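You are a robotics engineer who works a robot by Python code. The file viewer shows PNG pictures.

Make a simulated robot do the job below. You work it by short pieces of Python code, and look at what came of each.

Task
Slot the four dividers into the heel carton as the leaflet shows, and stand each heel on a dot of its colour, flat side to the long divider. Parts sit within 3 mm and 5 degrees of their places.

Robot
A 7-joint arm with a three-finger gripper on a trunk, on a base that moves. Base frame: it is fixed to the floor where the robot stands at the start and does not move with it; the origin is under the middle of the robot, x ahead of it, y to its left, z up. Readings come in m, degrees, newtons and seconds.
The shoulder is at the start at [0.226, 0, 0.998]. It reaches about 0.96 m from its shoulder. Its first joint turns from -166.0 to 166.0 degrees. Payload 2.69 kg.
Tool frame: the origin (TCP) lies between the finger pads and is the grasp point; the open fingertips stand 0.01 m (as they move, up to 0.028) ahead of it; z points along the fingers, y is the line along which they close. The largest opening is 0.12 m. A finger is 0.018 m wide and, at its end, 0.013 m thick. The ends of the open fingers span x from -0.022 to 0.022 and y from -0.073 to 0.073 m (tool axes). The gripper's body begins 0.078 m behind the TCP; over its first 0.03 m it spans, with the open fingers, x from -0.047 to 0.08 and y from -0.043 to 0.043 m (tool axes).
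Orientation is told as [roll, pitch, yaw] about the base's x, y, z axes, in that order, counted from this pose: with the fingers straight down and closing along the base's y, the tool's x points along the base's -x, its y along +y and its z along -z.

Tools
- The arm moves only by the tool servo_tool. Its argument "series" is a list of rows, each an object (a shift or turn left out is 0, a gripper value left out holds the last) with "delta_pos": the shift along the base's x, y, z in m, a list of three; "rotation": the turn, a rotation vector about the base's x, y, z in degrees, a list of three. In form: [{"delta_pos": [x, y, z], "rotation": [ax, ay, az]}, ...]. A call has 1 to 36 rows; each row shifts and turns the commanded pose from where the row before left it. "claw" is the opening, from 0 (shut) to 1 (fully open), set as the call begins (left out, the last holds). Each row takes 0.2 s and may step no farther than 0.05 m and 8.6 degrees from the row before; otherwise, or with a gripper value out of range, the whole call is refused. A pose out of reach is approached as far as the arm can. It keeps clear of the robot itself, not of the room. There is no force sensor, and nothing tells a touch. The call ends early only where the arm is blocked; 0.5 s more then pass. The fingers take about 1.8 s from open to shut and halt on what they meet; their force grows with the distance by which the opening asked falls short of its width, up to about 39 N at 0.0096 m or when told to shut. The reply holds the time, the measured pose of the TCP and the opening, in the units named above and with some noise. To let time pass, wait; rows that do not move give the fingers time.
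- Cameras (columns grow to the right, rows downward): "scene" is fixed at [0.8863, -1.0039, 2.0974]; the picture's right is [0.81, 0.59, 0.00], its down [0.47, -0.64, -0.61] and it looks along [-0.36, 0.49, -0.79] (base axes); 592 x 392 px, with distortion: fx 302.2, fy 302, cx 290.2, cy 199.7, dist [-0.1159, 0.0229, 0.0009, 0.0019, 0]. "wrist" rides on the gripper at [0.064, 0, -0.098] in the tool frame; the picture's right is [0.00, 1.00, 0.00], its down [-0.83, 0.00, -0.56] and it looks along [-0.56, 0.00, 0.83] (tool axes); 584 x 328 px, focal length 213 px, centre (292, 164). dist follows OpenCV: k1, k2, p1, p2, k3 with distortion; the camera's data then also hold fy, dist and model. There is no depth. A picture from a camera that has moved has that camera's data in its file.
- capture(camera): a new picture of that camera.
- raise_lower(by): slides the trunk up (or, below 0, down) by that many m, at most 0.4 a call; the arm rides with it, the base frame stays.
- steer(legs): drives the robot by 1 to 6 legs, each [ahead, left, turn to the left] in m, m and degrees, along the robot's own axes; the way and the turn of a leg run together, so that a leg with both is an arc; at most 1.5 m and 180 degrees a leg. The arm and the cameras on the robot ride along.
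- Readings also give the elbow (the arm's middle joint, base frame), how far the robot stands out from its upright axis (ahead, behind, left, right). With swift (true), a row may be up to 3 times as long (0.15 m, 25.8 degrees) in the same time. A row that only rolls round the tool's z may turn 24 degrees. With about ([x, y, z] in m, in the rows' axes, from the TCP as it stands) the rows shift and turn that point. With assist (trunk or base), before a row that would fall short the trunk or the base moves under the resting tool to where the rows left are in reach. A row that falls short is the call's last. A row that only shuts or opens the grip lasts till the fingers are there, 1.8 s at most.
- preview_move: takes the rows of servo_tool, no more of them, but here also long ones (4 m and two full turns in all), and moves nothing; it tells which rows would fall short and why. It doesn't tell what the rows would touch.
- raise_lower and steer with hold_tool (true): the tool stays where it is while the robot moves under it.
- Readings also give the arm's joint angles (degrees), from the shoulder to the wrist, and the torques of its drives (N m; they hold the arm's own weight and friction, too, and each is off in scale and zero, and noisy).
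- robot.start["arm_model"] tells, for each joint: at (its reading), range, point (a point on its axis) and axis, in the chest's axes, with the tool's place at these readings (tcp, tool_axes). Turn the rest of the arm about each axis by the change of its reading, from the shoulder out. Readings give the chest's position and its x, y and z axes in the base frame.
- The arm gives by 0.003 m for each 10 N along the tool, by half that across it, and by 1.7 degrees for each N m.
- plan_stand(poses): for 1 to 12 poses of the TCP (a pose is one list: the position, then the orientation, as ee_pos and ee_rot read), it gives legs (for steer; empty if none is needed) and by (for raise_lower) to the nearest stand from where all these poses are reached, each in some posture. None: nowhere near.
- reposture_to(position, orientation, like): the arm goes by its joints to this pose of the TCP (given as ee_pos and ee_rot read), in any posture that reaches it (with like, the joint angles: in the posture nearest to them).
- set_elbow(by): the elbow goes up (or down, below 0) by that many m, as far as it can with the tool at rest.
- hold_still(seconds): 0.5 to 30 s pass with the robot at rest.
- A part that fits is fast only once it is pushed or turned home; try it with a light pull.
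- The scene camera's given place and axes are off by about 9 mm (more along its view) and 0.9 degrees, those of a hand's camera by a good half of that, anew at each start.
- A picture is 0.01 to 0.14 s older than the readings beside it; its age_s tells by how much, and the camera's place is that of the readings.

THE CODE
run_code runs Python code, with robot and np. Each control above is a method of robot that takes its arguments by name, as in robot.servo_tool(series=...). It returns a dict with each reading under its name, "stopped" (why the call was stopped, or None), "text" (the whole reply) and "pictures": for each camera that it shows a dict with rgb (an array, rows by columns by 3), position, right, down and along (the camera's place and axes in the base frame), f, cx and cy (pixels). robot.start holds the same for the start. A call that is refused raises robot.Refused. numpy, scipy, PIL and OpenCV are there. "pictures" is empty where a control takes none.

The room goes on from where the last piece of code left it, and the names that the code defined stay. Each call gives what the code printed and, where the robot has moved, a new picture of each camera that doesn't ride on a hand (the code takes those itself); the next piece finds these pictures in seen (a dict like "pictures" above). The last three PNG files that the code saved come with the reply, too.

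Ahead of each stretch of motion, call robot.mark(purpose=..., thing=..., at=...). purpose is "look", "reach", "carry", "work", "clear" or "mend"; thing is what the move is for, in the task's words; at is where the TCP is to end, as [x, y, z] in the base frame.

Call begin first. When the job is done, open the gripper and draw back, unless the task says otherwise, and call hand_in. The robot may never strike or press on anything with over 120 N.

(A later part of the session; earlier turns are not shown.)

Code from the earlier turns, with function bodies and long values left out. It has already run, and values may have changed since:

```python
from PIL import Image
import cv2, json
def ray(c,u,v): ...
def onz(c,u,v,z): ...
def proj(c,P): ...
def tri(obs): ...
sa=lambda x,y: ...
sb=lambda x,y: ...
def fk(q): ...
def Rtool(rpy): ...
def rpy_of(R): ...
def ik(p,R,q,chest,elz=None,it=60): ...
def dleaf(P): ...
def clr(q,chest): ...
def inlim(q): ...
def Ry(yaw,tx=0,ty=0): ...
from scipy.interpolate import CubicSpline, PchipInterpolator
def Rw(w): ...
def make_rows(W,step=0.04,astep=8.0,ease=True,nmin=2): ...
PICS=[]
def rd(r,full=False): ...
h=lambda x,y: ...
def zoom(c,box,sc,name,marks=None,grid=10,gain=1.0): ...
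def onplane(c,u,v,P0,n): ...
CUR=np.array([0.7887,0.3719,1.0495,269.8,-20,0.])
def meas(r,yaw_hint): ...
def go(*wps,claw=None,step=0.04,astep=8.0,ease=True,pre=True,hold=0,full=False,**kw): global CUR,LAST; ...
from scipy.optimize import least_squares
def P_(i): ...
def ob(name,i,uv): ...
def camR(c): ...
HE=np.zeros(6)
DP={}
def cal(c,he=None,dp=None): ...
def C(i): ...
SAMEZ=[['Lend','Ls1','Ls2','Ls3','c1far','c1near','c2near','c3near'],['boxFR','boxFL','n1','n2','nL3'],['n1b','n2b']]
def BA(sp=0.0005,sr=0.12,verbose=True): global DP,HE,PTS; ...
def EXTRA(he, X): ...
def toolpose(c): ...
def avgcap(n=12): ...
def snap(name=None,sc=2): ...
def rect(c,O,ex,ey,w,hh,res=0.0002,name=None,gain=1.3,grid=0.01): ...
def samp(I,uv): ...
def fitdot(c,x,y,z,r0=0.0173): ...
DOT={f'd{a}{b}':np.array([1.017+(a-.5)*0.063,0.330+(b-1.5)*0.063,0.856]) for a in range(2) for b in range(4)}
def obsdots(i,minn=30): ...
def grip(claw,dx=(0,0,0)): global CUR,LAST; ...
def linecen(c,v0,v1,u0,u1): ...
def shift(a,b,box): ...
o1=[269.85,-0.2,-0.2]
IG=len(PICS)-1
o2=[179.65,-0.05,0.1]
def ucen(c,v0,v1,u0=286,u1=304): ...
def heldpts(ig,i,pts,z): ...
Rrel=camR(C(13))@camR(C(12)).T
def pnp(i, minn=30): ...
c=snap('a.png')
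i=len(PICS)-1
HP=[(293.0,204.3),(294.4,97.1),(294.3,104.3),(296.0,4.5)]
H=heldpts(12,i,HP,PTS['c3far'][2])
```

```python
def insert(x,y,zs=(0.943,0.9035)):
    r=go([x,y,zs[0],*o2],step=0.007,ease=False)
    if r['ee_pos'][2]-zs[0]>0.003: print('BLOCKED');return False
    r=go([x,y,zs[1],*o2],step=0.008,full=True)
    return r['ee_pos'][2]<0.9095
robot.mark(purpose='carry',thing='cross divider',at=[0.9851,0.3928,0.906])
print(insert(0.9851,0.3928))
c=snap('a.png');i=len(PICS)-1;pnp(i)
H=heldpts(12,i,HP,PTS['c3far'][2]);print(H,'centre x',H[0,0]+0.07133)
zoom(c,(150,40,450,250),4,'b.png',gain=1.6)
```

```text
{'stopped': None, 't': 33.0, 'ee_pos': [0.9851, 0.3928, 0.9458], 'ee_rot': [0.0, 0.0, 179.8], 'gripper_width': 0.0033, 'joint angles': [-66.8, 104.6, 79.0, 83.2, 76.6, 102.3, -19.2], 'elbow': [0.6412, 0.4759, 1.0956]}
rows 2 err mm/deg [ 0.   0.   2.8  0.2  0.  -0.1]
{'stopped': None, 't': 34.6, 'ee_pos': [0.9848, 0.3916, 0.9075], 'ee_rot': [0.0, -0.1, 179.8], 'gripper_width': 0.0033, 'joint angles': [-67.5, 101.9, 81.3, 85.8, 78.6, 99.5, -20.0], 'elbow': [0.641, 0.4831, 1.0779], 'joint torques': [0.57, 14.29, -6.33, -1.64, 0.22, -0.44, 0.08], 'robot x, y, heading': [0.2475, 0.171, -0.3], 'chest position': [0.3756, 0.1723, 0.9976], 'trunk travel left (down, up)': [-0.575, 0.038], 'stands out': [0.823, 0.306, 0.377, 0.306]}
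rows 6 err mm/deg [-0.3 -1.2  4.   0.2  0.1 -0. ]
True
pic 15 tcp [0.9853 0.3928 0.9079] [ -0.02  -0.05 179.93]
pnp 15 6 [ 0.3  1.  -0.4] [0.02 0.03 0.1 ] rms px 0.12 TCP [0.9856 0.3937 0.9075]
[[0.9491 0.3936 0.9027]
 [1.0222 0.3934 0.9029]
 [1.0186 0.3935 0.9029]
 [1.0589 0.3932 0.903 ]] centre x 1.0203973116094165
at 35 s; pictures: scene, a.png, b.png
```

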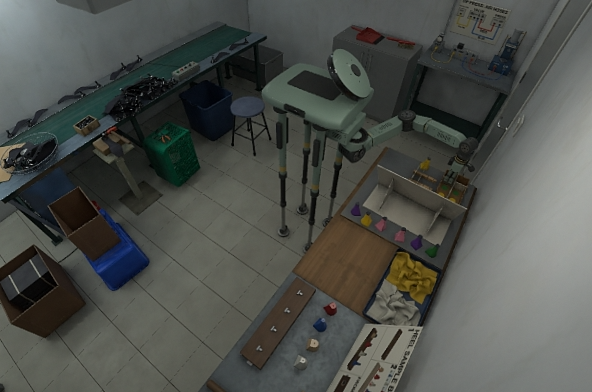

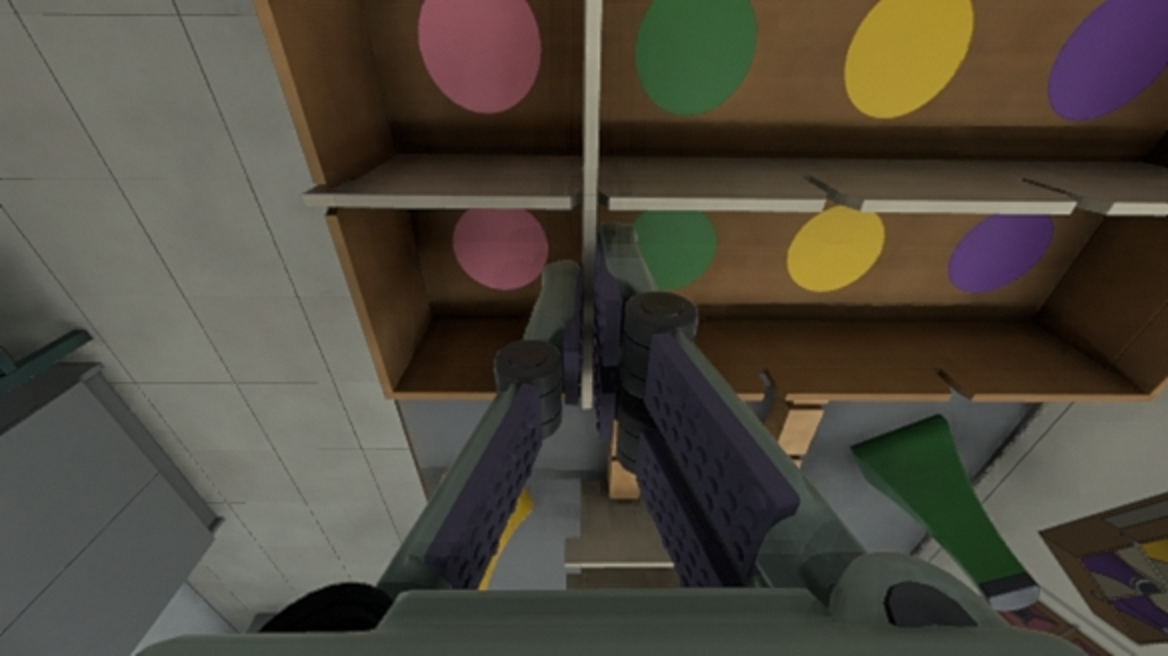

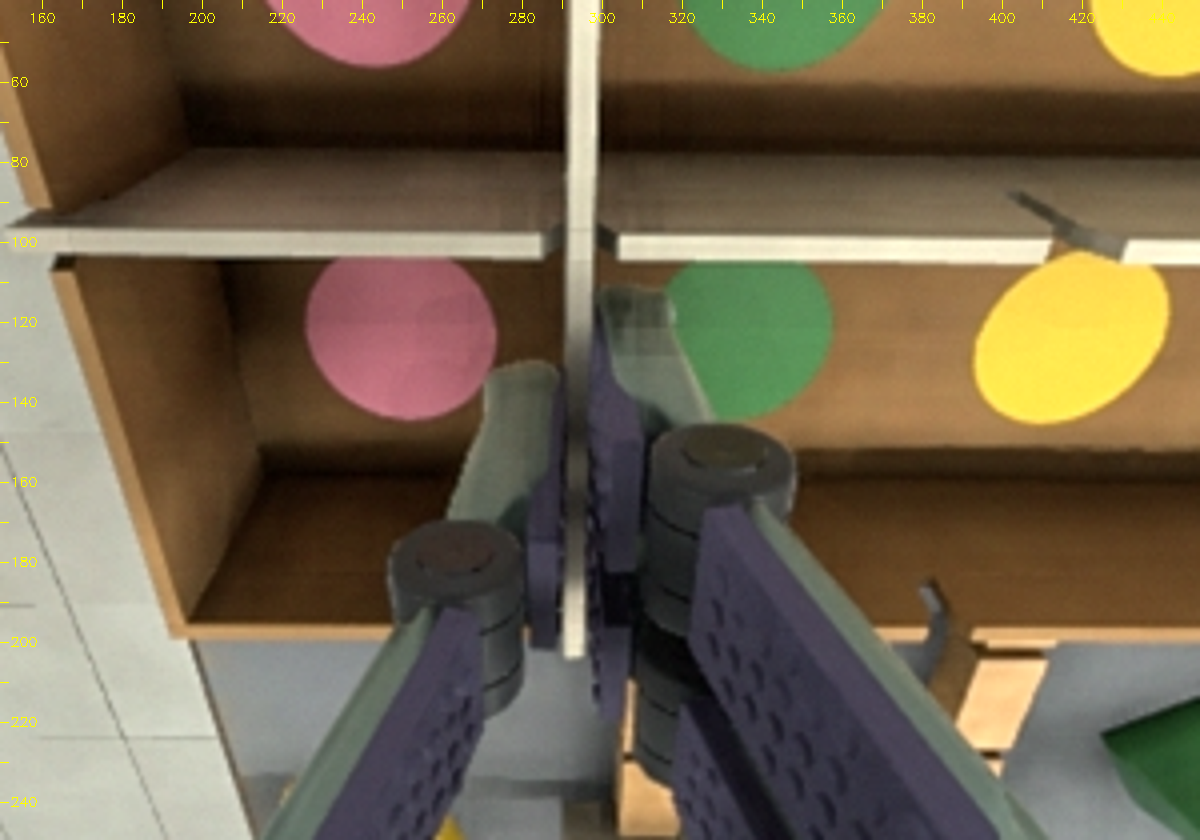

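```python
def fetch_cross(x):
    global IG
    robot.mark(purpose='clear',thing='cross divider',at=[CUR[0],CUR[1],0.94])
    grip(0.17,(0,0,0.003))
    robot.mark(purpose='reach',thing='cross divider',at=[x,0.300,0.907])
    p=CUR.copy()
    r=go([p[0],p[1],0.938,*o2],[p[0]-0.012,p[1]-0.1*(p[1]-0.3),0.96,187,-0.05,0.1],[x+0.012,0.3+0.1*(p[1]-0.3),0.96,263,-0.2,-0.2],[x,0.300,0.938,*o1],[x,0.300,0.907,*o1],step=0.028)
    c=snap('a.png');print('u',[round(float(ucen(c,v,v+6)),1) for v in (30,90,185)])
fetch_cross(0.8465)
```

```text
{'stopped': None, 't': 35.4, 'ee_pos': [0.9863, 0.3933, 0.9055], 'ee_rot': [0.0, -0.1, 179.8], 'gripper_width': 0.0201, 'joint angles': [-67.6, 101.8, 81.4, 85.9, 78.6, 99.4, -20.1], 'elbow': [0.639, 0.4816, 1.0762]}
{'stopped': None, 't': 38.8, 'ee_pos': [0.8477, 0.3013, 0.9088], 'ee_rot': [-0.1, -0.2, -90.1], 'gripper_width': 0.0201, 'joint angles': [-83.3, 108.4, 76.8, 119.9, 67.2, 91.6, -129.1], 'elbow': [0.5456, 0.5064, 1.1222]}
rows 15 err mm/deg [1.2 1.3 1.8 0.  0.  0.3]
pic 16 tcp [0.8477 0.3021 0.9083] [ -0.08  -0.21 -89.97]
u [292.1, 291.7, 291.1]
at 39 s; pictures: scene, a.png
```

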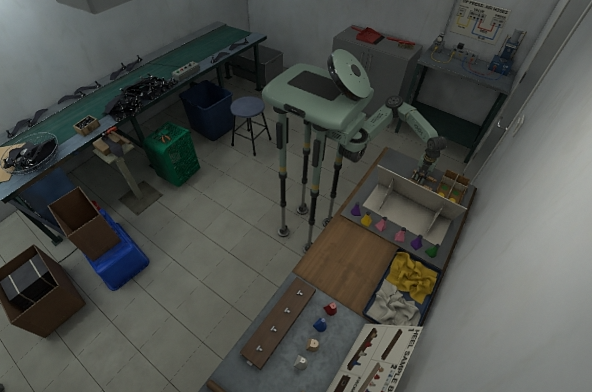

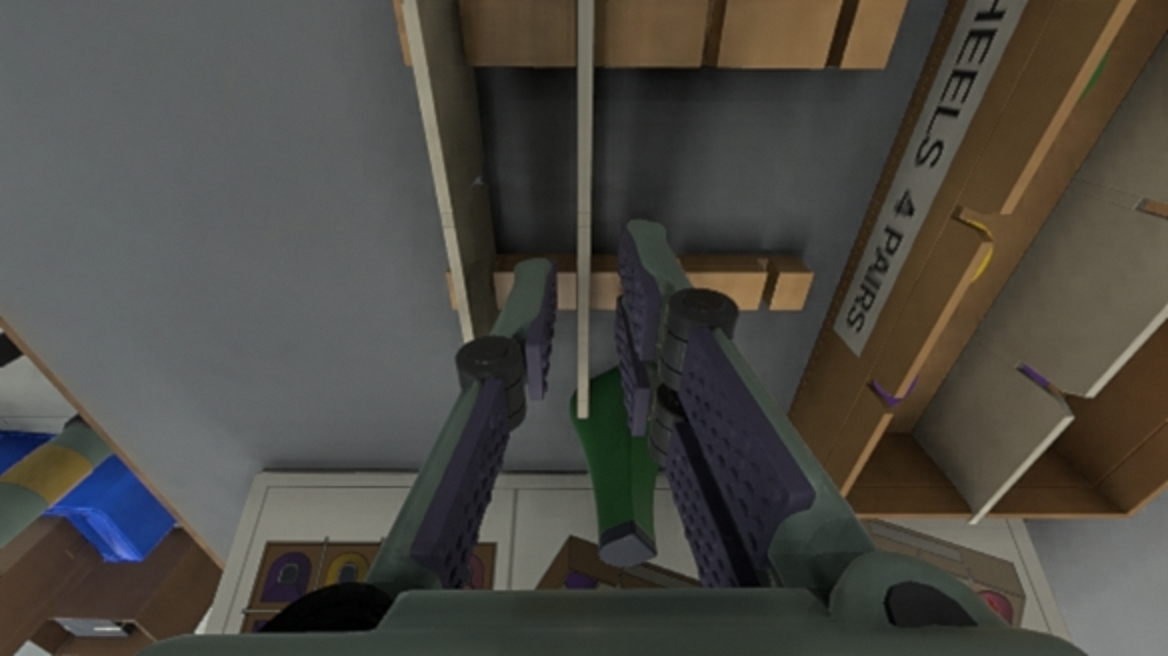

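```python
def endv(c,u):
    g=c['rgb'][195:218,int(round(u))-1:int(round(u))+2].astype(float).mean(1)[:,0]
    f=CubicSpline(np.arange(195,218),g);v=np.arange(195,217,0.05);return v[np.argmin(f(v,1))]
def take_cross(dx,ytar,xtar):
    global IG,HP
    grip(0.0,(dx,0,0));cg=snap();IG=len(PICS)-1
    u=ucen(cg,190,198);ve=endv(cg,u);print('end',u,ve)
    HP=[(u,ve),(ucen(cg,60,66),62.5)]
    t=cg['r']['ee_pos'];E=onz(C(IG),u,ve,PTS['c3far'][2]);off=E[1]+0.07133-t[1];print('end at',E,'offset',off)
    tx=xtar-off
    robot.mark(purpose='carry',thing='cross divider',at=[tx,ytar,0.906])
    p=CUR.copy()
    go([p[0],p[1],0.95,*o1],[p[0]+0.008,p[1]+0.06*(ytar-p[1]),0.975,264,-0.2,-0.2],[tx-0.012,ytar-0.1*(ytar-p[1]),0.975,188,-0.05,0.1],[tx-0.0003,ytar-0.0006,0.963,*o2],[tx-0.0003,ytar-0.0006,0.955,*o2],step=0.025)
    c=snap('a.png');i=len(PICS)-1;pnp(i)
    print('end now',ucen(c,190,198),endv(c,u))
    H=heldpts(IG,i,HP,PTS['c3far'][2]);print(H,'centre x',H[0,0]+0.07133,'target',xtar,ytar)
take_cross(-0.001,0.3296,1.0197)
```

```text
{'stopped': None, 't': 39.7, 'ee_pos': [0.8458, 0.3005, 0.9079], 'ee_rot': [-0.1, -0.2, -90.1], 'gripper_width': 0.0033, 'joint angles': [-83.5, 108.4, 76.7, 120.2, 67.1, 91.5, -129.2], 'elbow': [0.5479, 0.5052, 1.1194]}
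pic 17 tcp [0.8463 0.301  0.9083] [ -0.1   -0.24 -89.98]
end 292.92500000000155 207.8000000000029
end at [0.8465 0.2605 0.9031] offset 0.03082540289576091
{'stopped': None, 't': 43.1, 'ee_pos': [0.9881, 0.3287, 0.9544], 'ee_rot': [0.2, -0.1, 179.6], 'gripper_width': 0.0033, 'joint angles': [-62.7, 106.6, 78.3, 86.8, 73.6, 102.2, -27.1], 'elbow': [0.6635, 0.4589, 1.1078]}
rows 15 err mm/deg [-0.5 -0.3 -0.6 -0.  -0.1  0. ]
pic 18 tcp [0.9887 0.3288 0.9552] [  0.15  -0.07 179.66]
pnp 18 6 [-0.2  0.1  0. ] [0.04 0.03 0.09] rms px 0.12 TCP [0.9885 0.3289 0.9552]
end now 293.02500000000157 207.7000000000029
[[0.948  0.3289 0.9499]
 [1.0406 0.328  0.9501]] centre x 1.0193229398050963 target 1.0197 0.3296
at 43 s; pictures: scene, a.png
```

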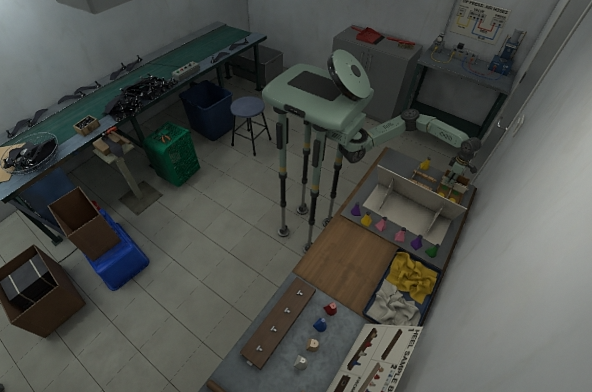

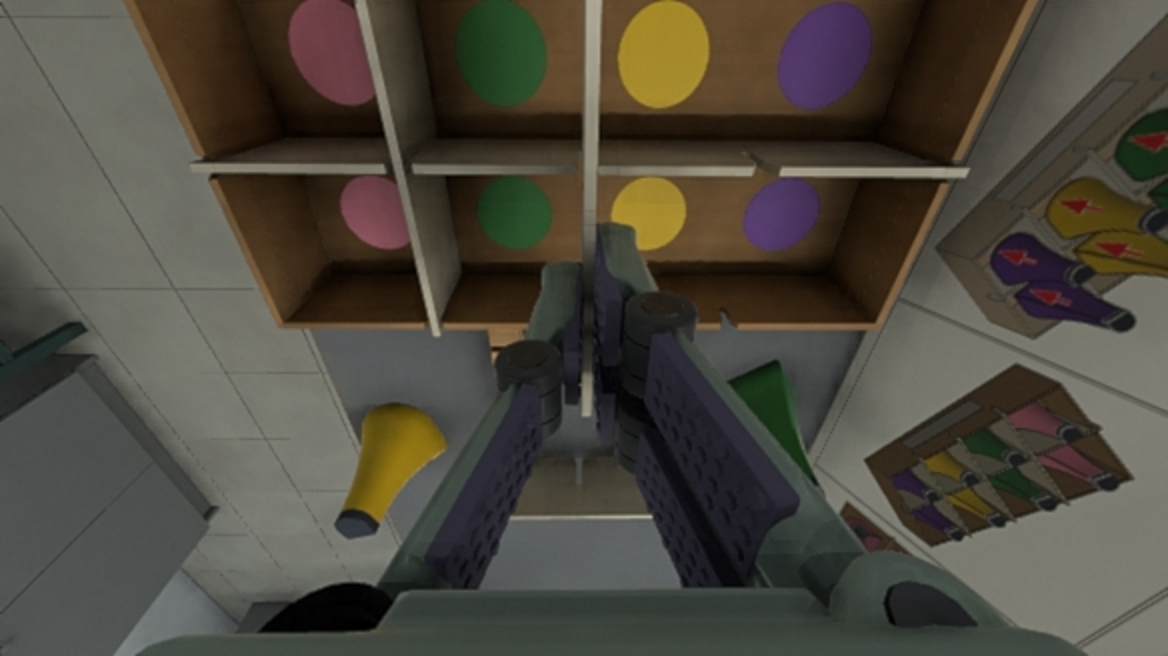

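```python
o2=[179.75,-0.05,0.1]
def insert(x,y,zs=(0.941,0.904)):
    r=go([x,y,zs[0],*o2],step=0.007,ease=True)
    if r['ee_pos'][2]-zs[0]>0.004: print('BLOCKED');return False
    r=go([x,y,zs[1],*o2],step=0.008,full=True)
    return r['ee_pos'][2]<0.9098
print(insert(CUR[0]+0.0004,CUR[1]+0.0011))
c=snap('a.png');i=len(PICS)-1;pnp(i)
print('end now',ucen(c,190,198),endv(c,293))
H=heldpts(IG,i,HP,PTS['c3far'][2]);print(H,'centre x',H[0,0]+0.07133)
```

```text
{'stopped': None, 't': 44.1, 'ee_pos': [0.99, 0.3315, 0.9421], 'ee_rot': [0.2, 0.0, 179.7], 'gripper_width': 0.0033, 'joint angles': [-63.1, 105.5, 79.2, 87.7, 74.5, 101.0, -27.2], 'elbow': [0.6631, 0.4645, 1.0985]}
rows 4 err mm/deg [ 1.   1.4  1.1 -0.1 -0.1 -0.1]
{'stopped': None, 't': 45.5, 'ee_pos': [0.9901, 0.3307, 0.9056], 'ee_rot': [0.1, -0.2, 179.6], 'gripper_width': 0.0033, 'joint angles': [-63.5, 103.1, 81.5, 89.9, 76.7, 98.5, -27.9], 'elbow': [0.6612, 0.4709, 1.0828], 'joint torques': [1.39, 14.15, -6.47, -1.31, -0.18, -0.36, 0.04], 'robot x, y, heading': [0.2475, 0.171, -0.3], 'chest position': [0.3741, 0.1717, 0.9963], 'trunk travel left (down, up)': [-0.575, 0.038], 'stands out': [0.828, 0.306, 0.366, 0.306]}
rows 6 err mm/deg [ 1.1  0.6  1.6 -0.1 -0.   0.1]
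True
pic 19 tcp [0.9897 0.3309 0.9071] [  0.05  -0.18 179.72]
pnp 19 4 [-0.4 -0.6  0.2] [-0.07 -0.01  0.03] rms px 0.1 TCP [0.9893 0.3303 0.9073]
end now 293.0000000000016 207.65000000000288
[[0.9488 0.3303 0.902 ]
 [1.0414 0.3294 0.9021]] centre x 1.0201098391384744
at 46 s; pictures: scene, a.png
```

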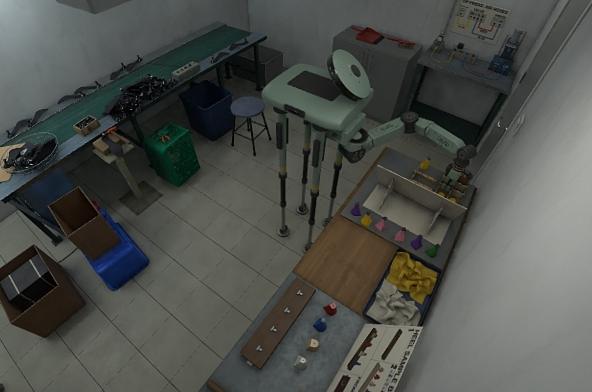

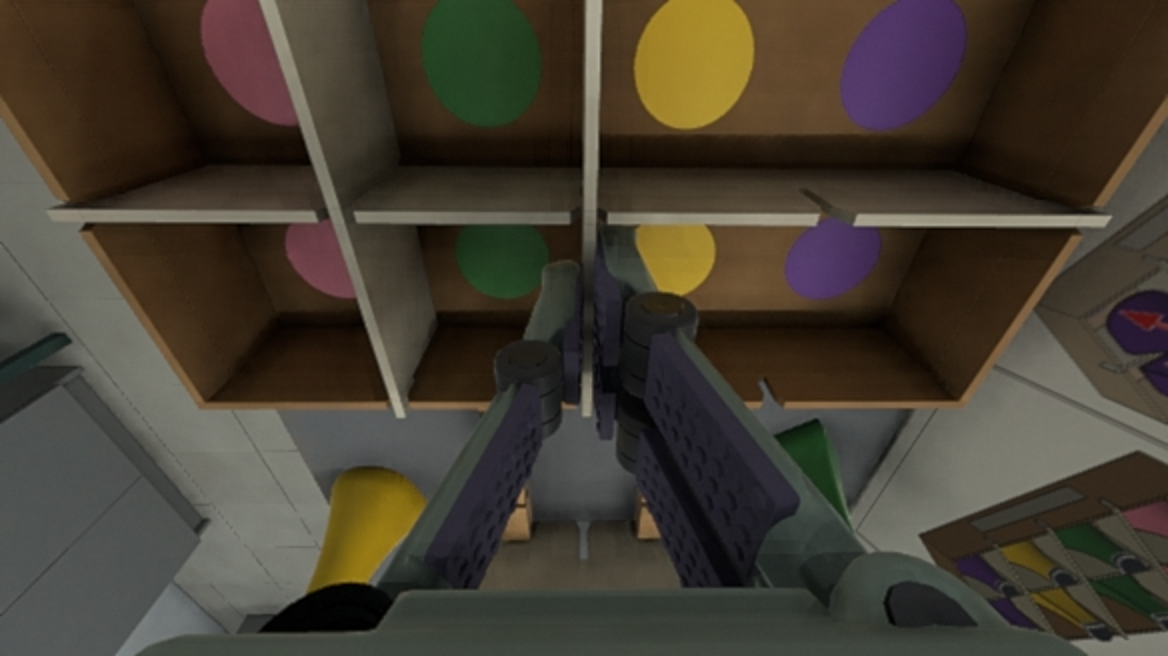

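```python
fetch_cross(0.8108)
```

```text
{'stopped': None, 't': 46.3, 'ee_pos': [0.9891, 0.3308, 0.9067], 'ee_rot': [0.1, -0.2, 179.7], 'gripper_width': 0.02, 'joint angles': [-63.6, 103.1, 81.6, 90.0, 76.7, 98.4, -28.0], 'elbow': [0.6612, 0.4709, 1.0828]}
{'stopped': None, 't': 49.7, 'ee_pos': [0.8116, 0.3012, 0.9079], 'ee_rot': [0.0, -0.2, -89.9], 'gripper_width': 0.02, 'joint angles': [-88.9, 109.2, 74.5, 125.9, 65.3, 90.5, -129.9], 'elbow': [0.5159, 0.5056, 1.1232]}
rows 15 err mm/deg [0.8 1.2 0.9 0.2 0.  0.2]
pic 20 tcp [0.8122 0.3011 0.9081] [  0.    -0.16 -89.87]
u [293.0, 292.4, 291.1]
at 50 s; pictures: scene, a.png
```

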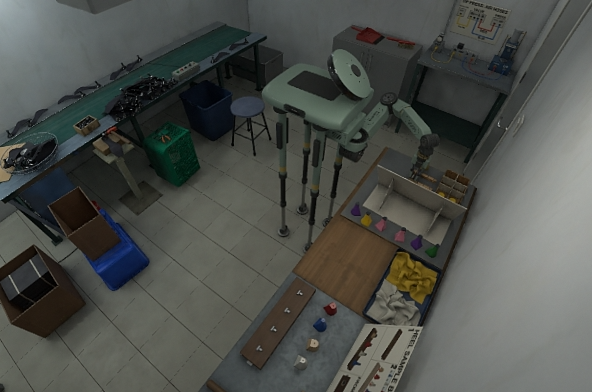

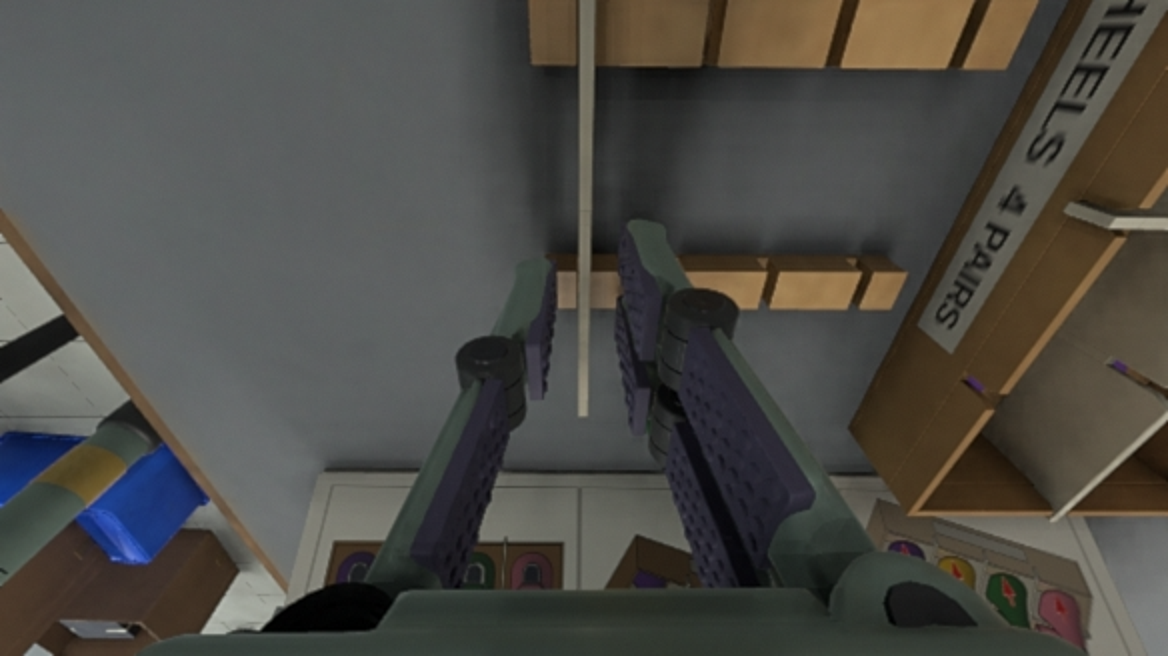

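```python
take_cross(-0.0008,0.2658,1.0194)
```

```text
{'stopped': None, 't': 50.7, 'ee_pos': [0.8105, 0.3012, 0.9084], 'ee_rot': [0.0, -0.2, -89.9], 'gripper_width': 0.003, 'joint angles': [-89.1, 109.2, 74.4, 126.2, 65.3, 90.5, -129.9], 'elbow': [0.5154, 0.5087, 1.126]}
pic 21 tcp [0.8109 0.3018 0.9086] [  0.06  -0.18 -89.82]
end 293.3750000000017 208.00000000000296
end at [0.8115 0.2608 0.9031] offset 0.030397534966444373
{'stopped': None, 't': 54.1, 'ee_pos': [0.9882, 0.2648, 0.9553], 'ee_rot': [-0.4, 0.0, 179.6], 'gripper_width': 0.003, 'joint angles': [-57.5, 105.3, 76.5, 90.4, 74.5, 103.1, -36.1], 'elbow': [0.6898, 0.443, 1.0982]}
rows 15 err mm/deg [-0.5 -0.4  0.3 -0.2  0.4 -0.1]
pic 22 tcp [0.9895 0.2648 0.9563] [ -0.37  -0.   179.74]
pnp 22 5 [-0.3 -0.3 -1. ] [-0.06  0.02  0.05] rms px 0.09 TCP [0.9892 0.2644 0.9553]
end now 293.02500000000157 208.40000000000305
[[0.9483 0.2641 0.9496]
 [1.0413 0.2638 0.9499]] centre x 1.0196415859952865 target 1.0194 0.2658
at 54 s; pictures: scene, a.png
```

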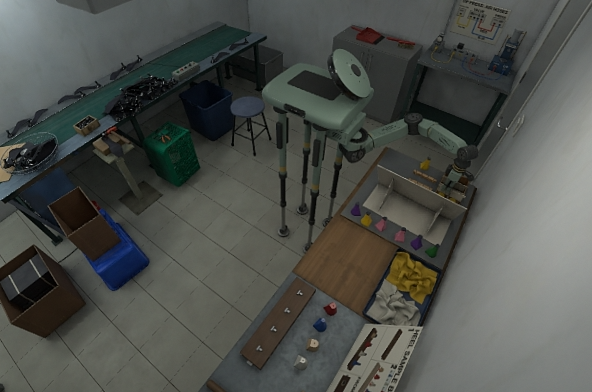

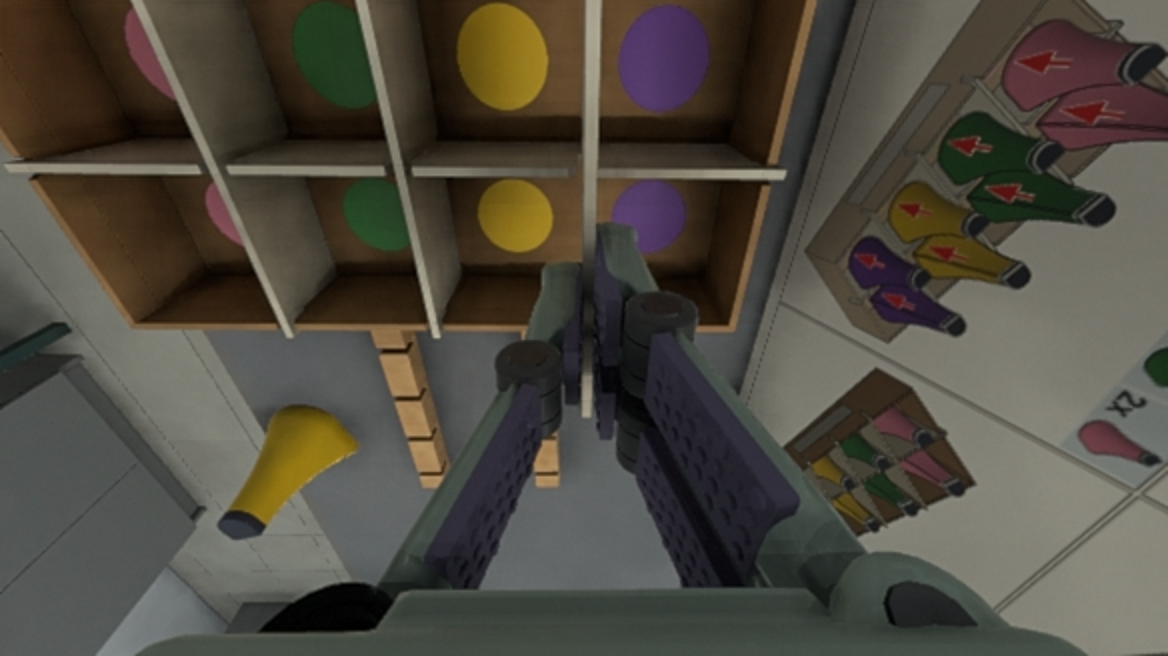

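```python
o2=[179.65,0.1,0.1]
print(insert(CUR[0]-0.0001,CUR[1]+0.0015))
c=snap('a.png');i=len(PICS)-1;pnp(i)
print('end now',ucen(c,190,198),endv(c,293))
H=heldpts(IG,i,HP,PTS['c3far'][2]);print(H,'centre x',H[0,0]+0.07133)
```

```text
{'stopped': None, 't': 55.2, 'ee_pos': [0.9899, 0.267, 0.941], 'ee_rot': [-0.4, 0.0, 179.7], 'gripper_width': 0.003, 'joint angles': [-58.1, 104.2, 77.4, 91.7, 75.3, 101.9, -36.5], 'elbow': [0.6887, 0.4496, 1.0943]}
rows 4 err mm/deg [ 1.3  0.3  0.   0.   0.3 -0.1]
{'stopped': None, 't': 56.6, 'ee_pos': [0.9894, 0.2664, 0.9074], 'ee_rot': [-0.3, 0.0, 179.7], 'gripper_width': 0.003, 'joint angles': [-58.7, 101.8, 79.8, 93.9, 77.6, 99.3, -37.0], 'elbow': [0.6881, 0.4555, 1.0802], 'joint torques': [-0.8, 13.41, -6.07, -0.71, -0.04, 0.35, 0.17], 'robot x, y, heading': [0.2476, 0.171, -0.3], 'chest position': [0.3748, 0.1725, 0.9987], 'trunk travel left (down, up)': [-0.575, 0.038], 'stands out': [0.828, 0.306, 0.351, 0.306]}
rows 6 err mm/deg [ 0.8 -0.3  3.4  0.   0.2 -0.1]
True
pic 23 tcp [0.989  0.2669 0.9078] [ -0.22  -0.03 179.81]
pnp 23 3 [ 0.  -0.4 -0.6] [-0.02  0.01  0.08] rms px 0.1 TCP [0.9891 0.2665 0.9073]
end now 293.0000000000016 208.40000000000305
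[[0.9482 0.2661 0.9016]
 [1.0412 0.2659 0.9019]] centre x 1.0194987050064261
at 57 s; pictures: scene, a.png
```

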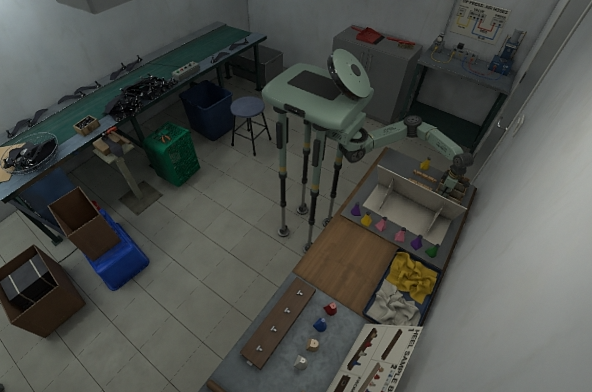

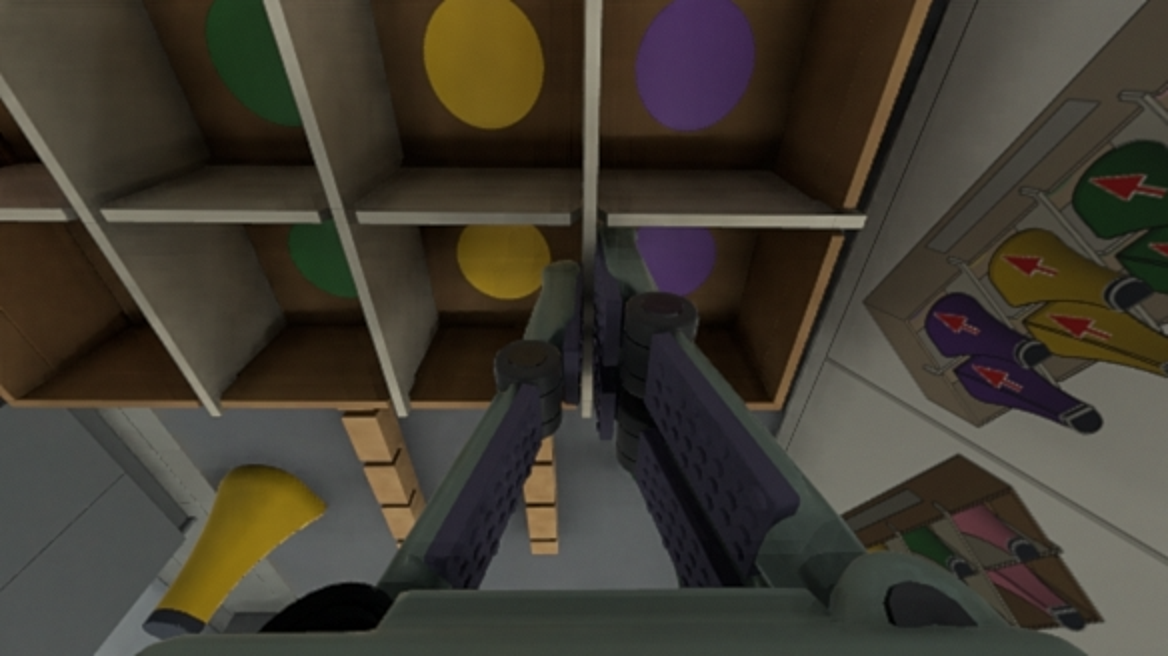

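```python
def crop(i,box,sc=6,gain=1.8):
    x0,y0,x1,y1=box
    zoom(P_(i),box,sc,'t.png',gain=gain);return np.array(Image.open('t.png'))
def sheet(ims,name,cols=3):
    hh=max(a.shape[0] for a in ims);ww=max(a.shape[1] for a in ims);rows=(len(ims)+cols-1)//cols
    S=np.zeros((hh*rows,ww*cols,3),np.uint8)
    for k,a in enumerate(ims):S[k//cols*hh:k//cols*hh+a.shape[0],k%cols*ww:k%cols*ww+a.shape[1]]=a
    Image.fromarray(S).save(name)
import os
sheet([crop(1,(290,85,390,190),5),crop(5,(115,155,215,260),5),crop(7,(80,200,180,305),5),crop(11,(225,175,325,280),5),crop(14,(395,165,495,270),5),crop(16,(260,180,360,285),5)],'a.png')
sheet([crop(18,(150,180,250,285),5,1.3),crop(22,(95,180,195,285),5,1.3),crop(23,(68,220,168,325),5,1.3),crop(0,(320,130,420,235),5,1.5),crop('w',(320,200,420,305),5,1.3),crop('w',(484,223,584,328),5,1.3)],'b.png')
os.remove('t.png')
L0=PTS['leafc'];eu=PTS['leaf3']-L0;eu[0]=0;eu/=np.linalg.norm(eu);print(eu)
I=[rect(C(i),L0+[0.145,0,0]+eu*0.105,[-1,0,0],-eu,0.14,0.08,0.00011,gain=1.8,grid=0) for i in (0,3)]
Image.fromarray(np.vstack(I)).save('c.png')
```

```text
[ 0.     -0.5088  0.8609]
at 57 s; pictures: a.png, b.png, c.png
```

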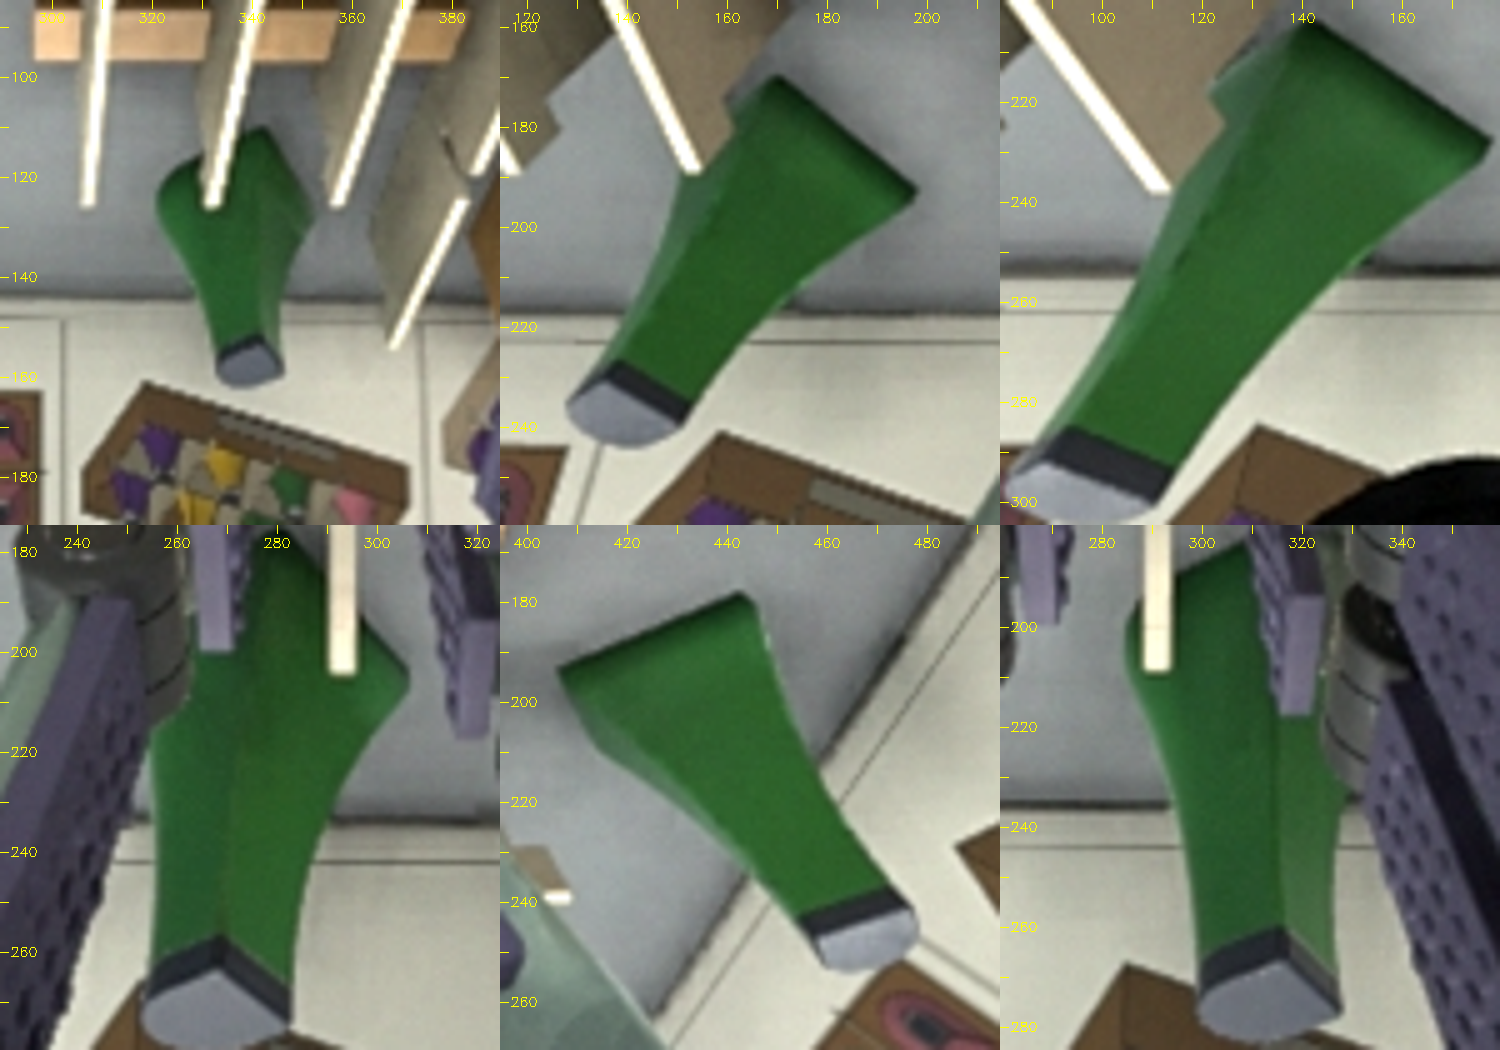

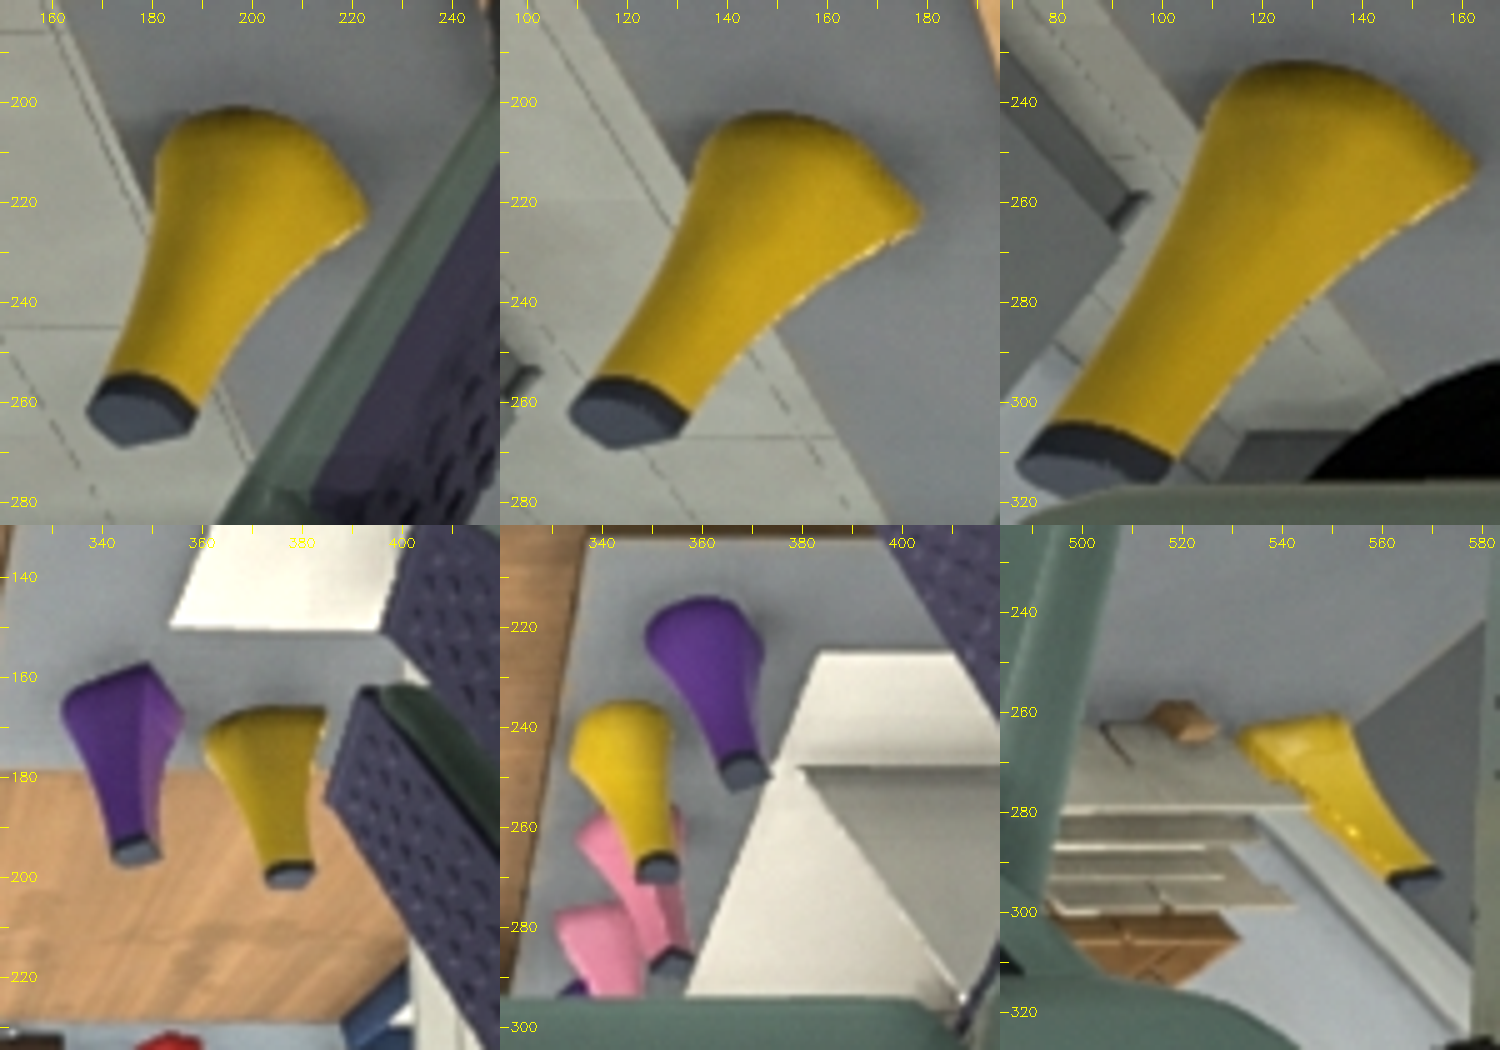

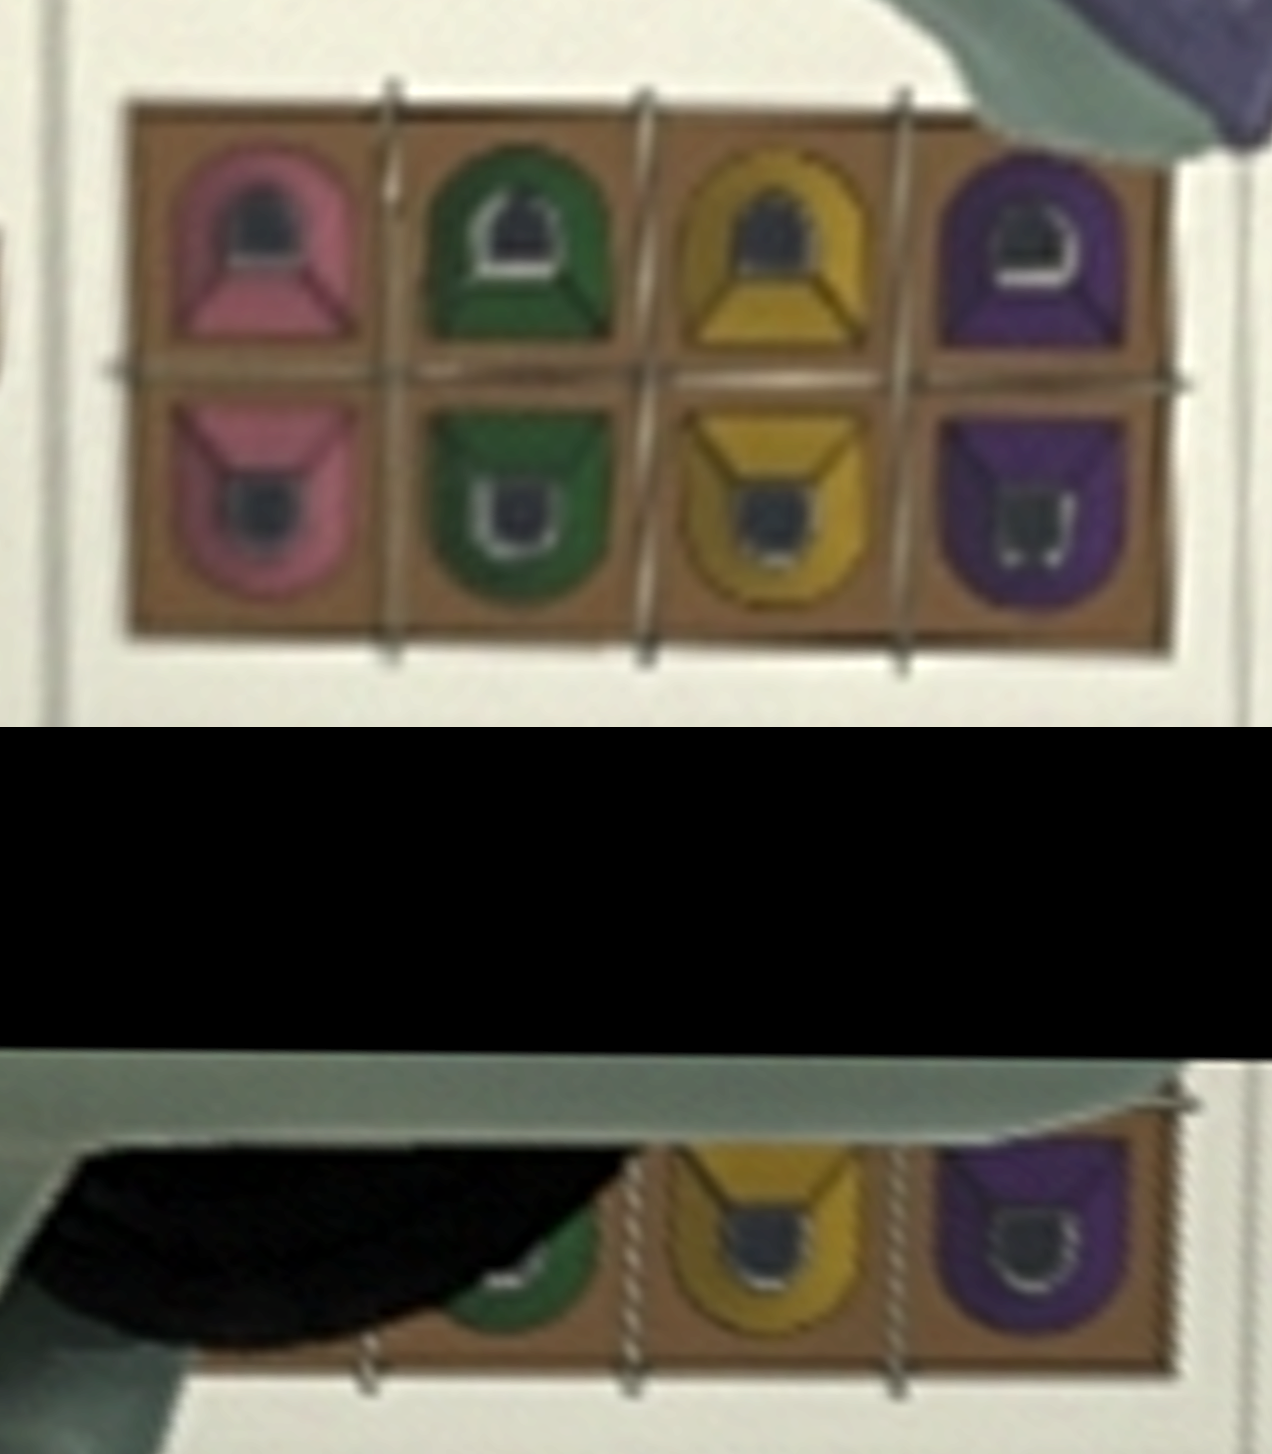

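```python
for i in (14,15,18,19,22,23): obsdots_=None
GA={1:(341.5,109.8),5:(169.8,169.5),7:(140.5,203.5),11:(280.5,174.5),14:(406.3,193.3)}
GB={5:(198,192.5),7:(177.7,228),11:(306.5,204),14:(443,177.8)}
GTA={1:(341.7,153.7),5:(138,230),7:(90.5,289.5),11:(268,263.5),14:(457,247),16:(315,266)}
GTB={5:(151.3,239.7),7:(111,300),11:(282.8,274.5),14:(475.5,240.7),16:(328,277),1:(346.5,159.5)}
G={}
for n,d in dict(A=GA,B=GB,TA=GTA,TB=GTB).items():
    X,e=tri([(C(i),*uv) for i,uv in d.items()]);G[n]=X;print(n,X,(np.array(e)*1e3).round(1))
print(np.linalg.norm(G['A']-G['B']),np.linalg.norm(G['TA']-G['TB']),np.degrees(np.arctan2(*(G['A']-G['B'])[[1,0]]))-90,np.degrees(np.arctan2(*(G['TA']-G['TB'])[[1,0]]))-90)
print('yellow corner',tri([(C(18),223.5,222),(C(22),179,221.8),(C(23),163,252.3),(C(2),192,13)]))
print('yellow tip',tri([(C(18),187,266.3),(C(22),130,266.5),(C('w'),561,294.3)]))
for n,(i,u,v) in dict(green=(14,445,205),green2=(11,262,240),yel=(22,150,220),yel2=(0,372,178),pur=(0,342,172),pur2=('w',360,228),pink=('w',350,278),finger=(22,262,230),finger2=(22,350,220),carton=(22,140,150),mat=(22,200,260)).items():
    p=P_(i)['rgb'][v,u];print(n,p,cv2.cvtColor(p[None,None],cv2.COLOR_RGB2HSV)[0,0])
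```

```text
A [0.8696 0.2476 0.8522] [0.5 0.2 1.2 0.7 1. ]
B [0.8954 0.2114 0.8531] [0.4 0.8 0.2 1. ]
TA [0.8635 0.2262 0.9246] [0.4 1.2 0.6 0.5 0.6 0.1]
TB [0.8736 0.2129 0.9256] [0.2 0.4 0.2 0.7 0.4 0.4]
0.04448099082432187 0.016669340508810266 35.37559003684048 37.01737748579187
yellow corner (array([0.821 , 0.4244, 0.8514]), [0.0006982632126477187, 0.0002044032169637648, 0.0002880198306398839, 0.0006464417818327873])
yellow tip (array([0.838 , 0.4397, 0.9254]), [0.0025007047663508303, 0.0016179751472599117, 0.003434577575648016])
green [26 53 25] [ 59 135  53]
green2 [22 48 25] [ 63 138  48]
yel [133 108  19] [ 23 219 133]
yel2 [93 78 22] [ 24 195  93]
pur [50 32 71] [134 140  71]
pur2 [ 72  44 103] [134 146 103]
pink [165  98 112] [174 104 165]
finger [32 30 38] [128  54  38]
finger2 [36 35 45] [123  57  45]
carton [95 90 74] [23 56 95]
mat [ 98 101 102] [ 98  10 102]
at 57 s; pictures: none, as the robot has not moved
```

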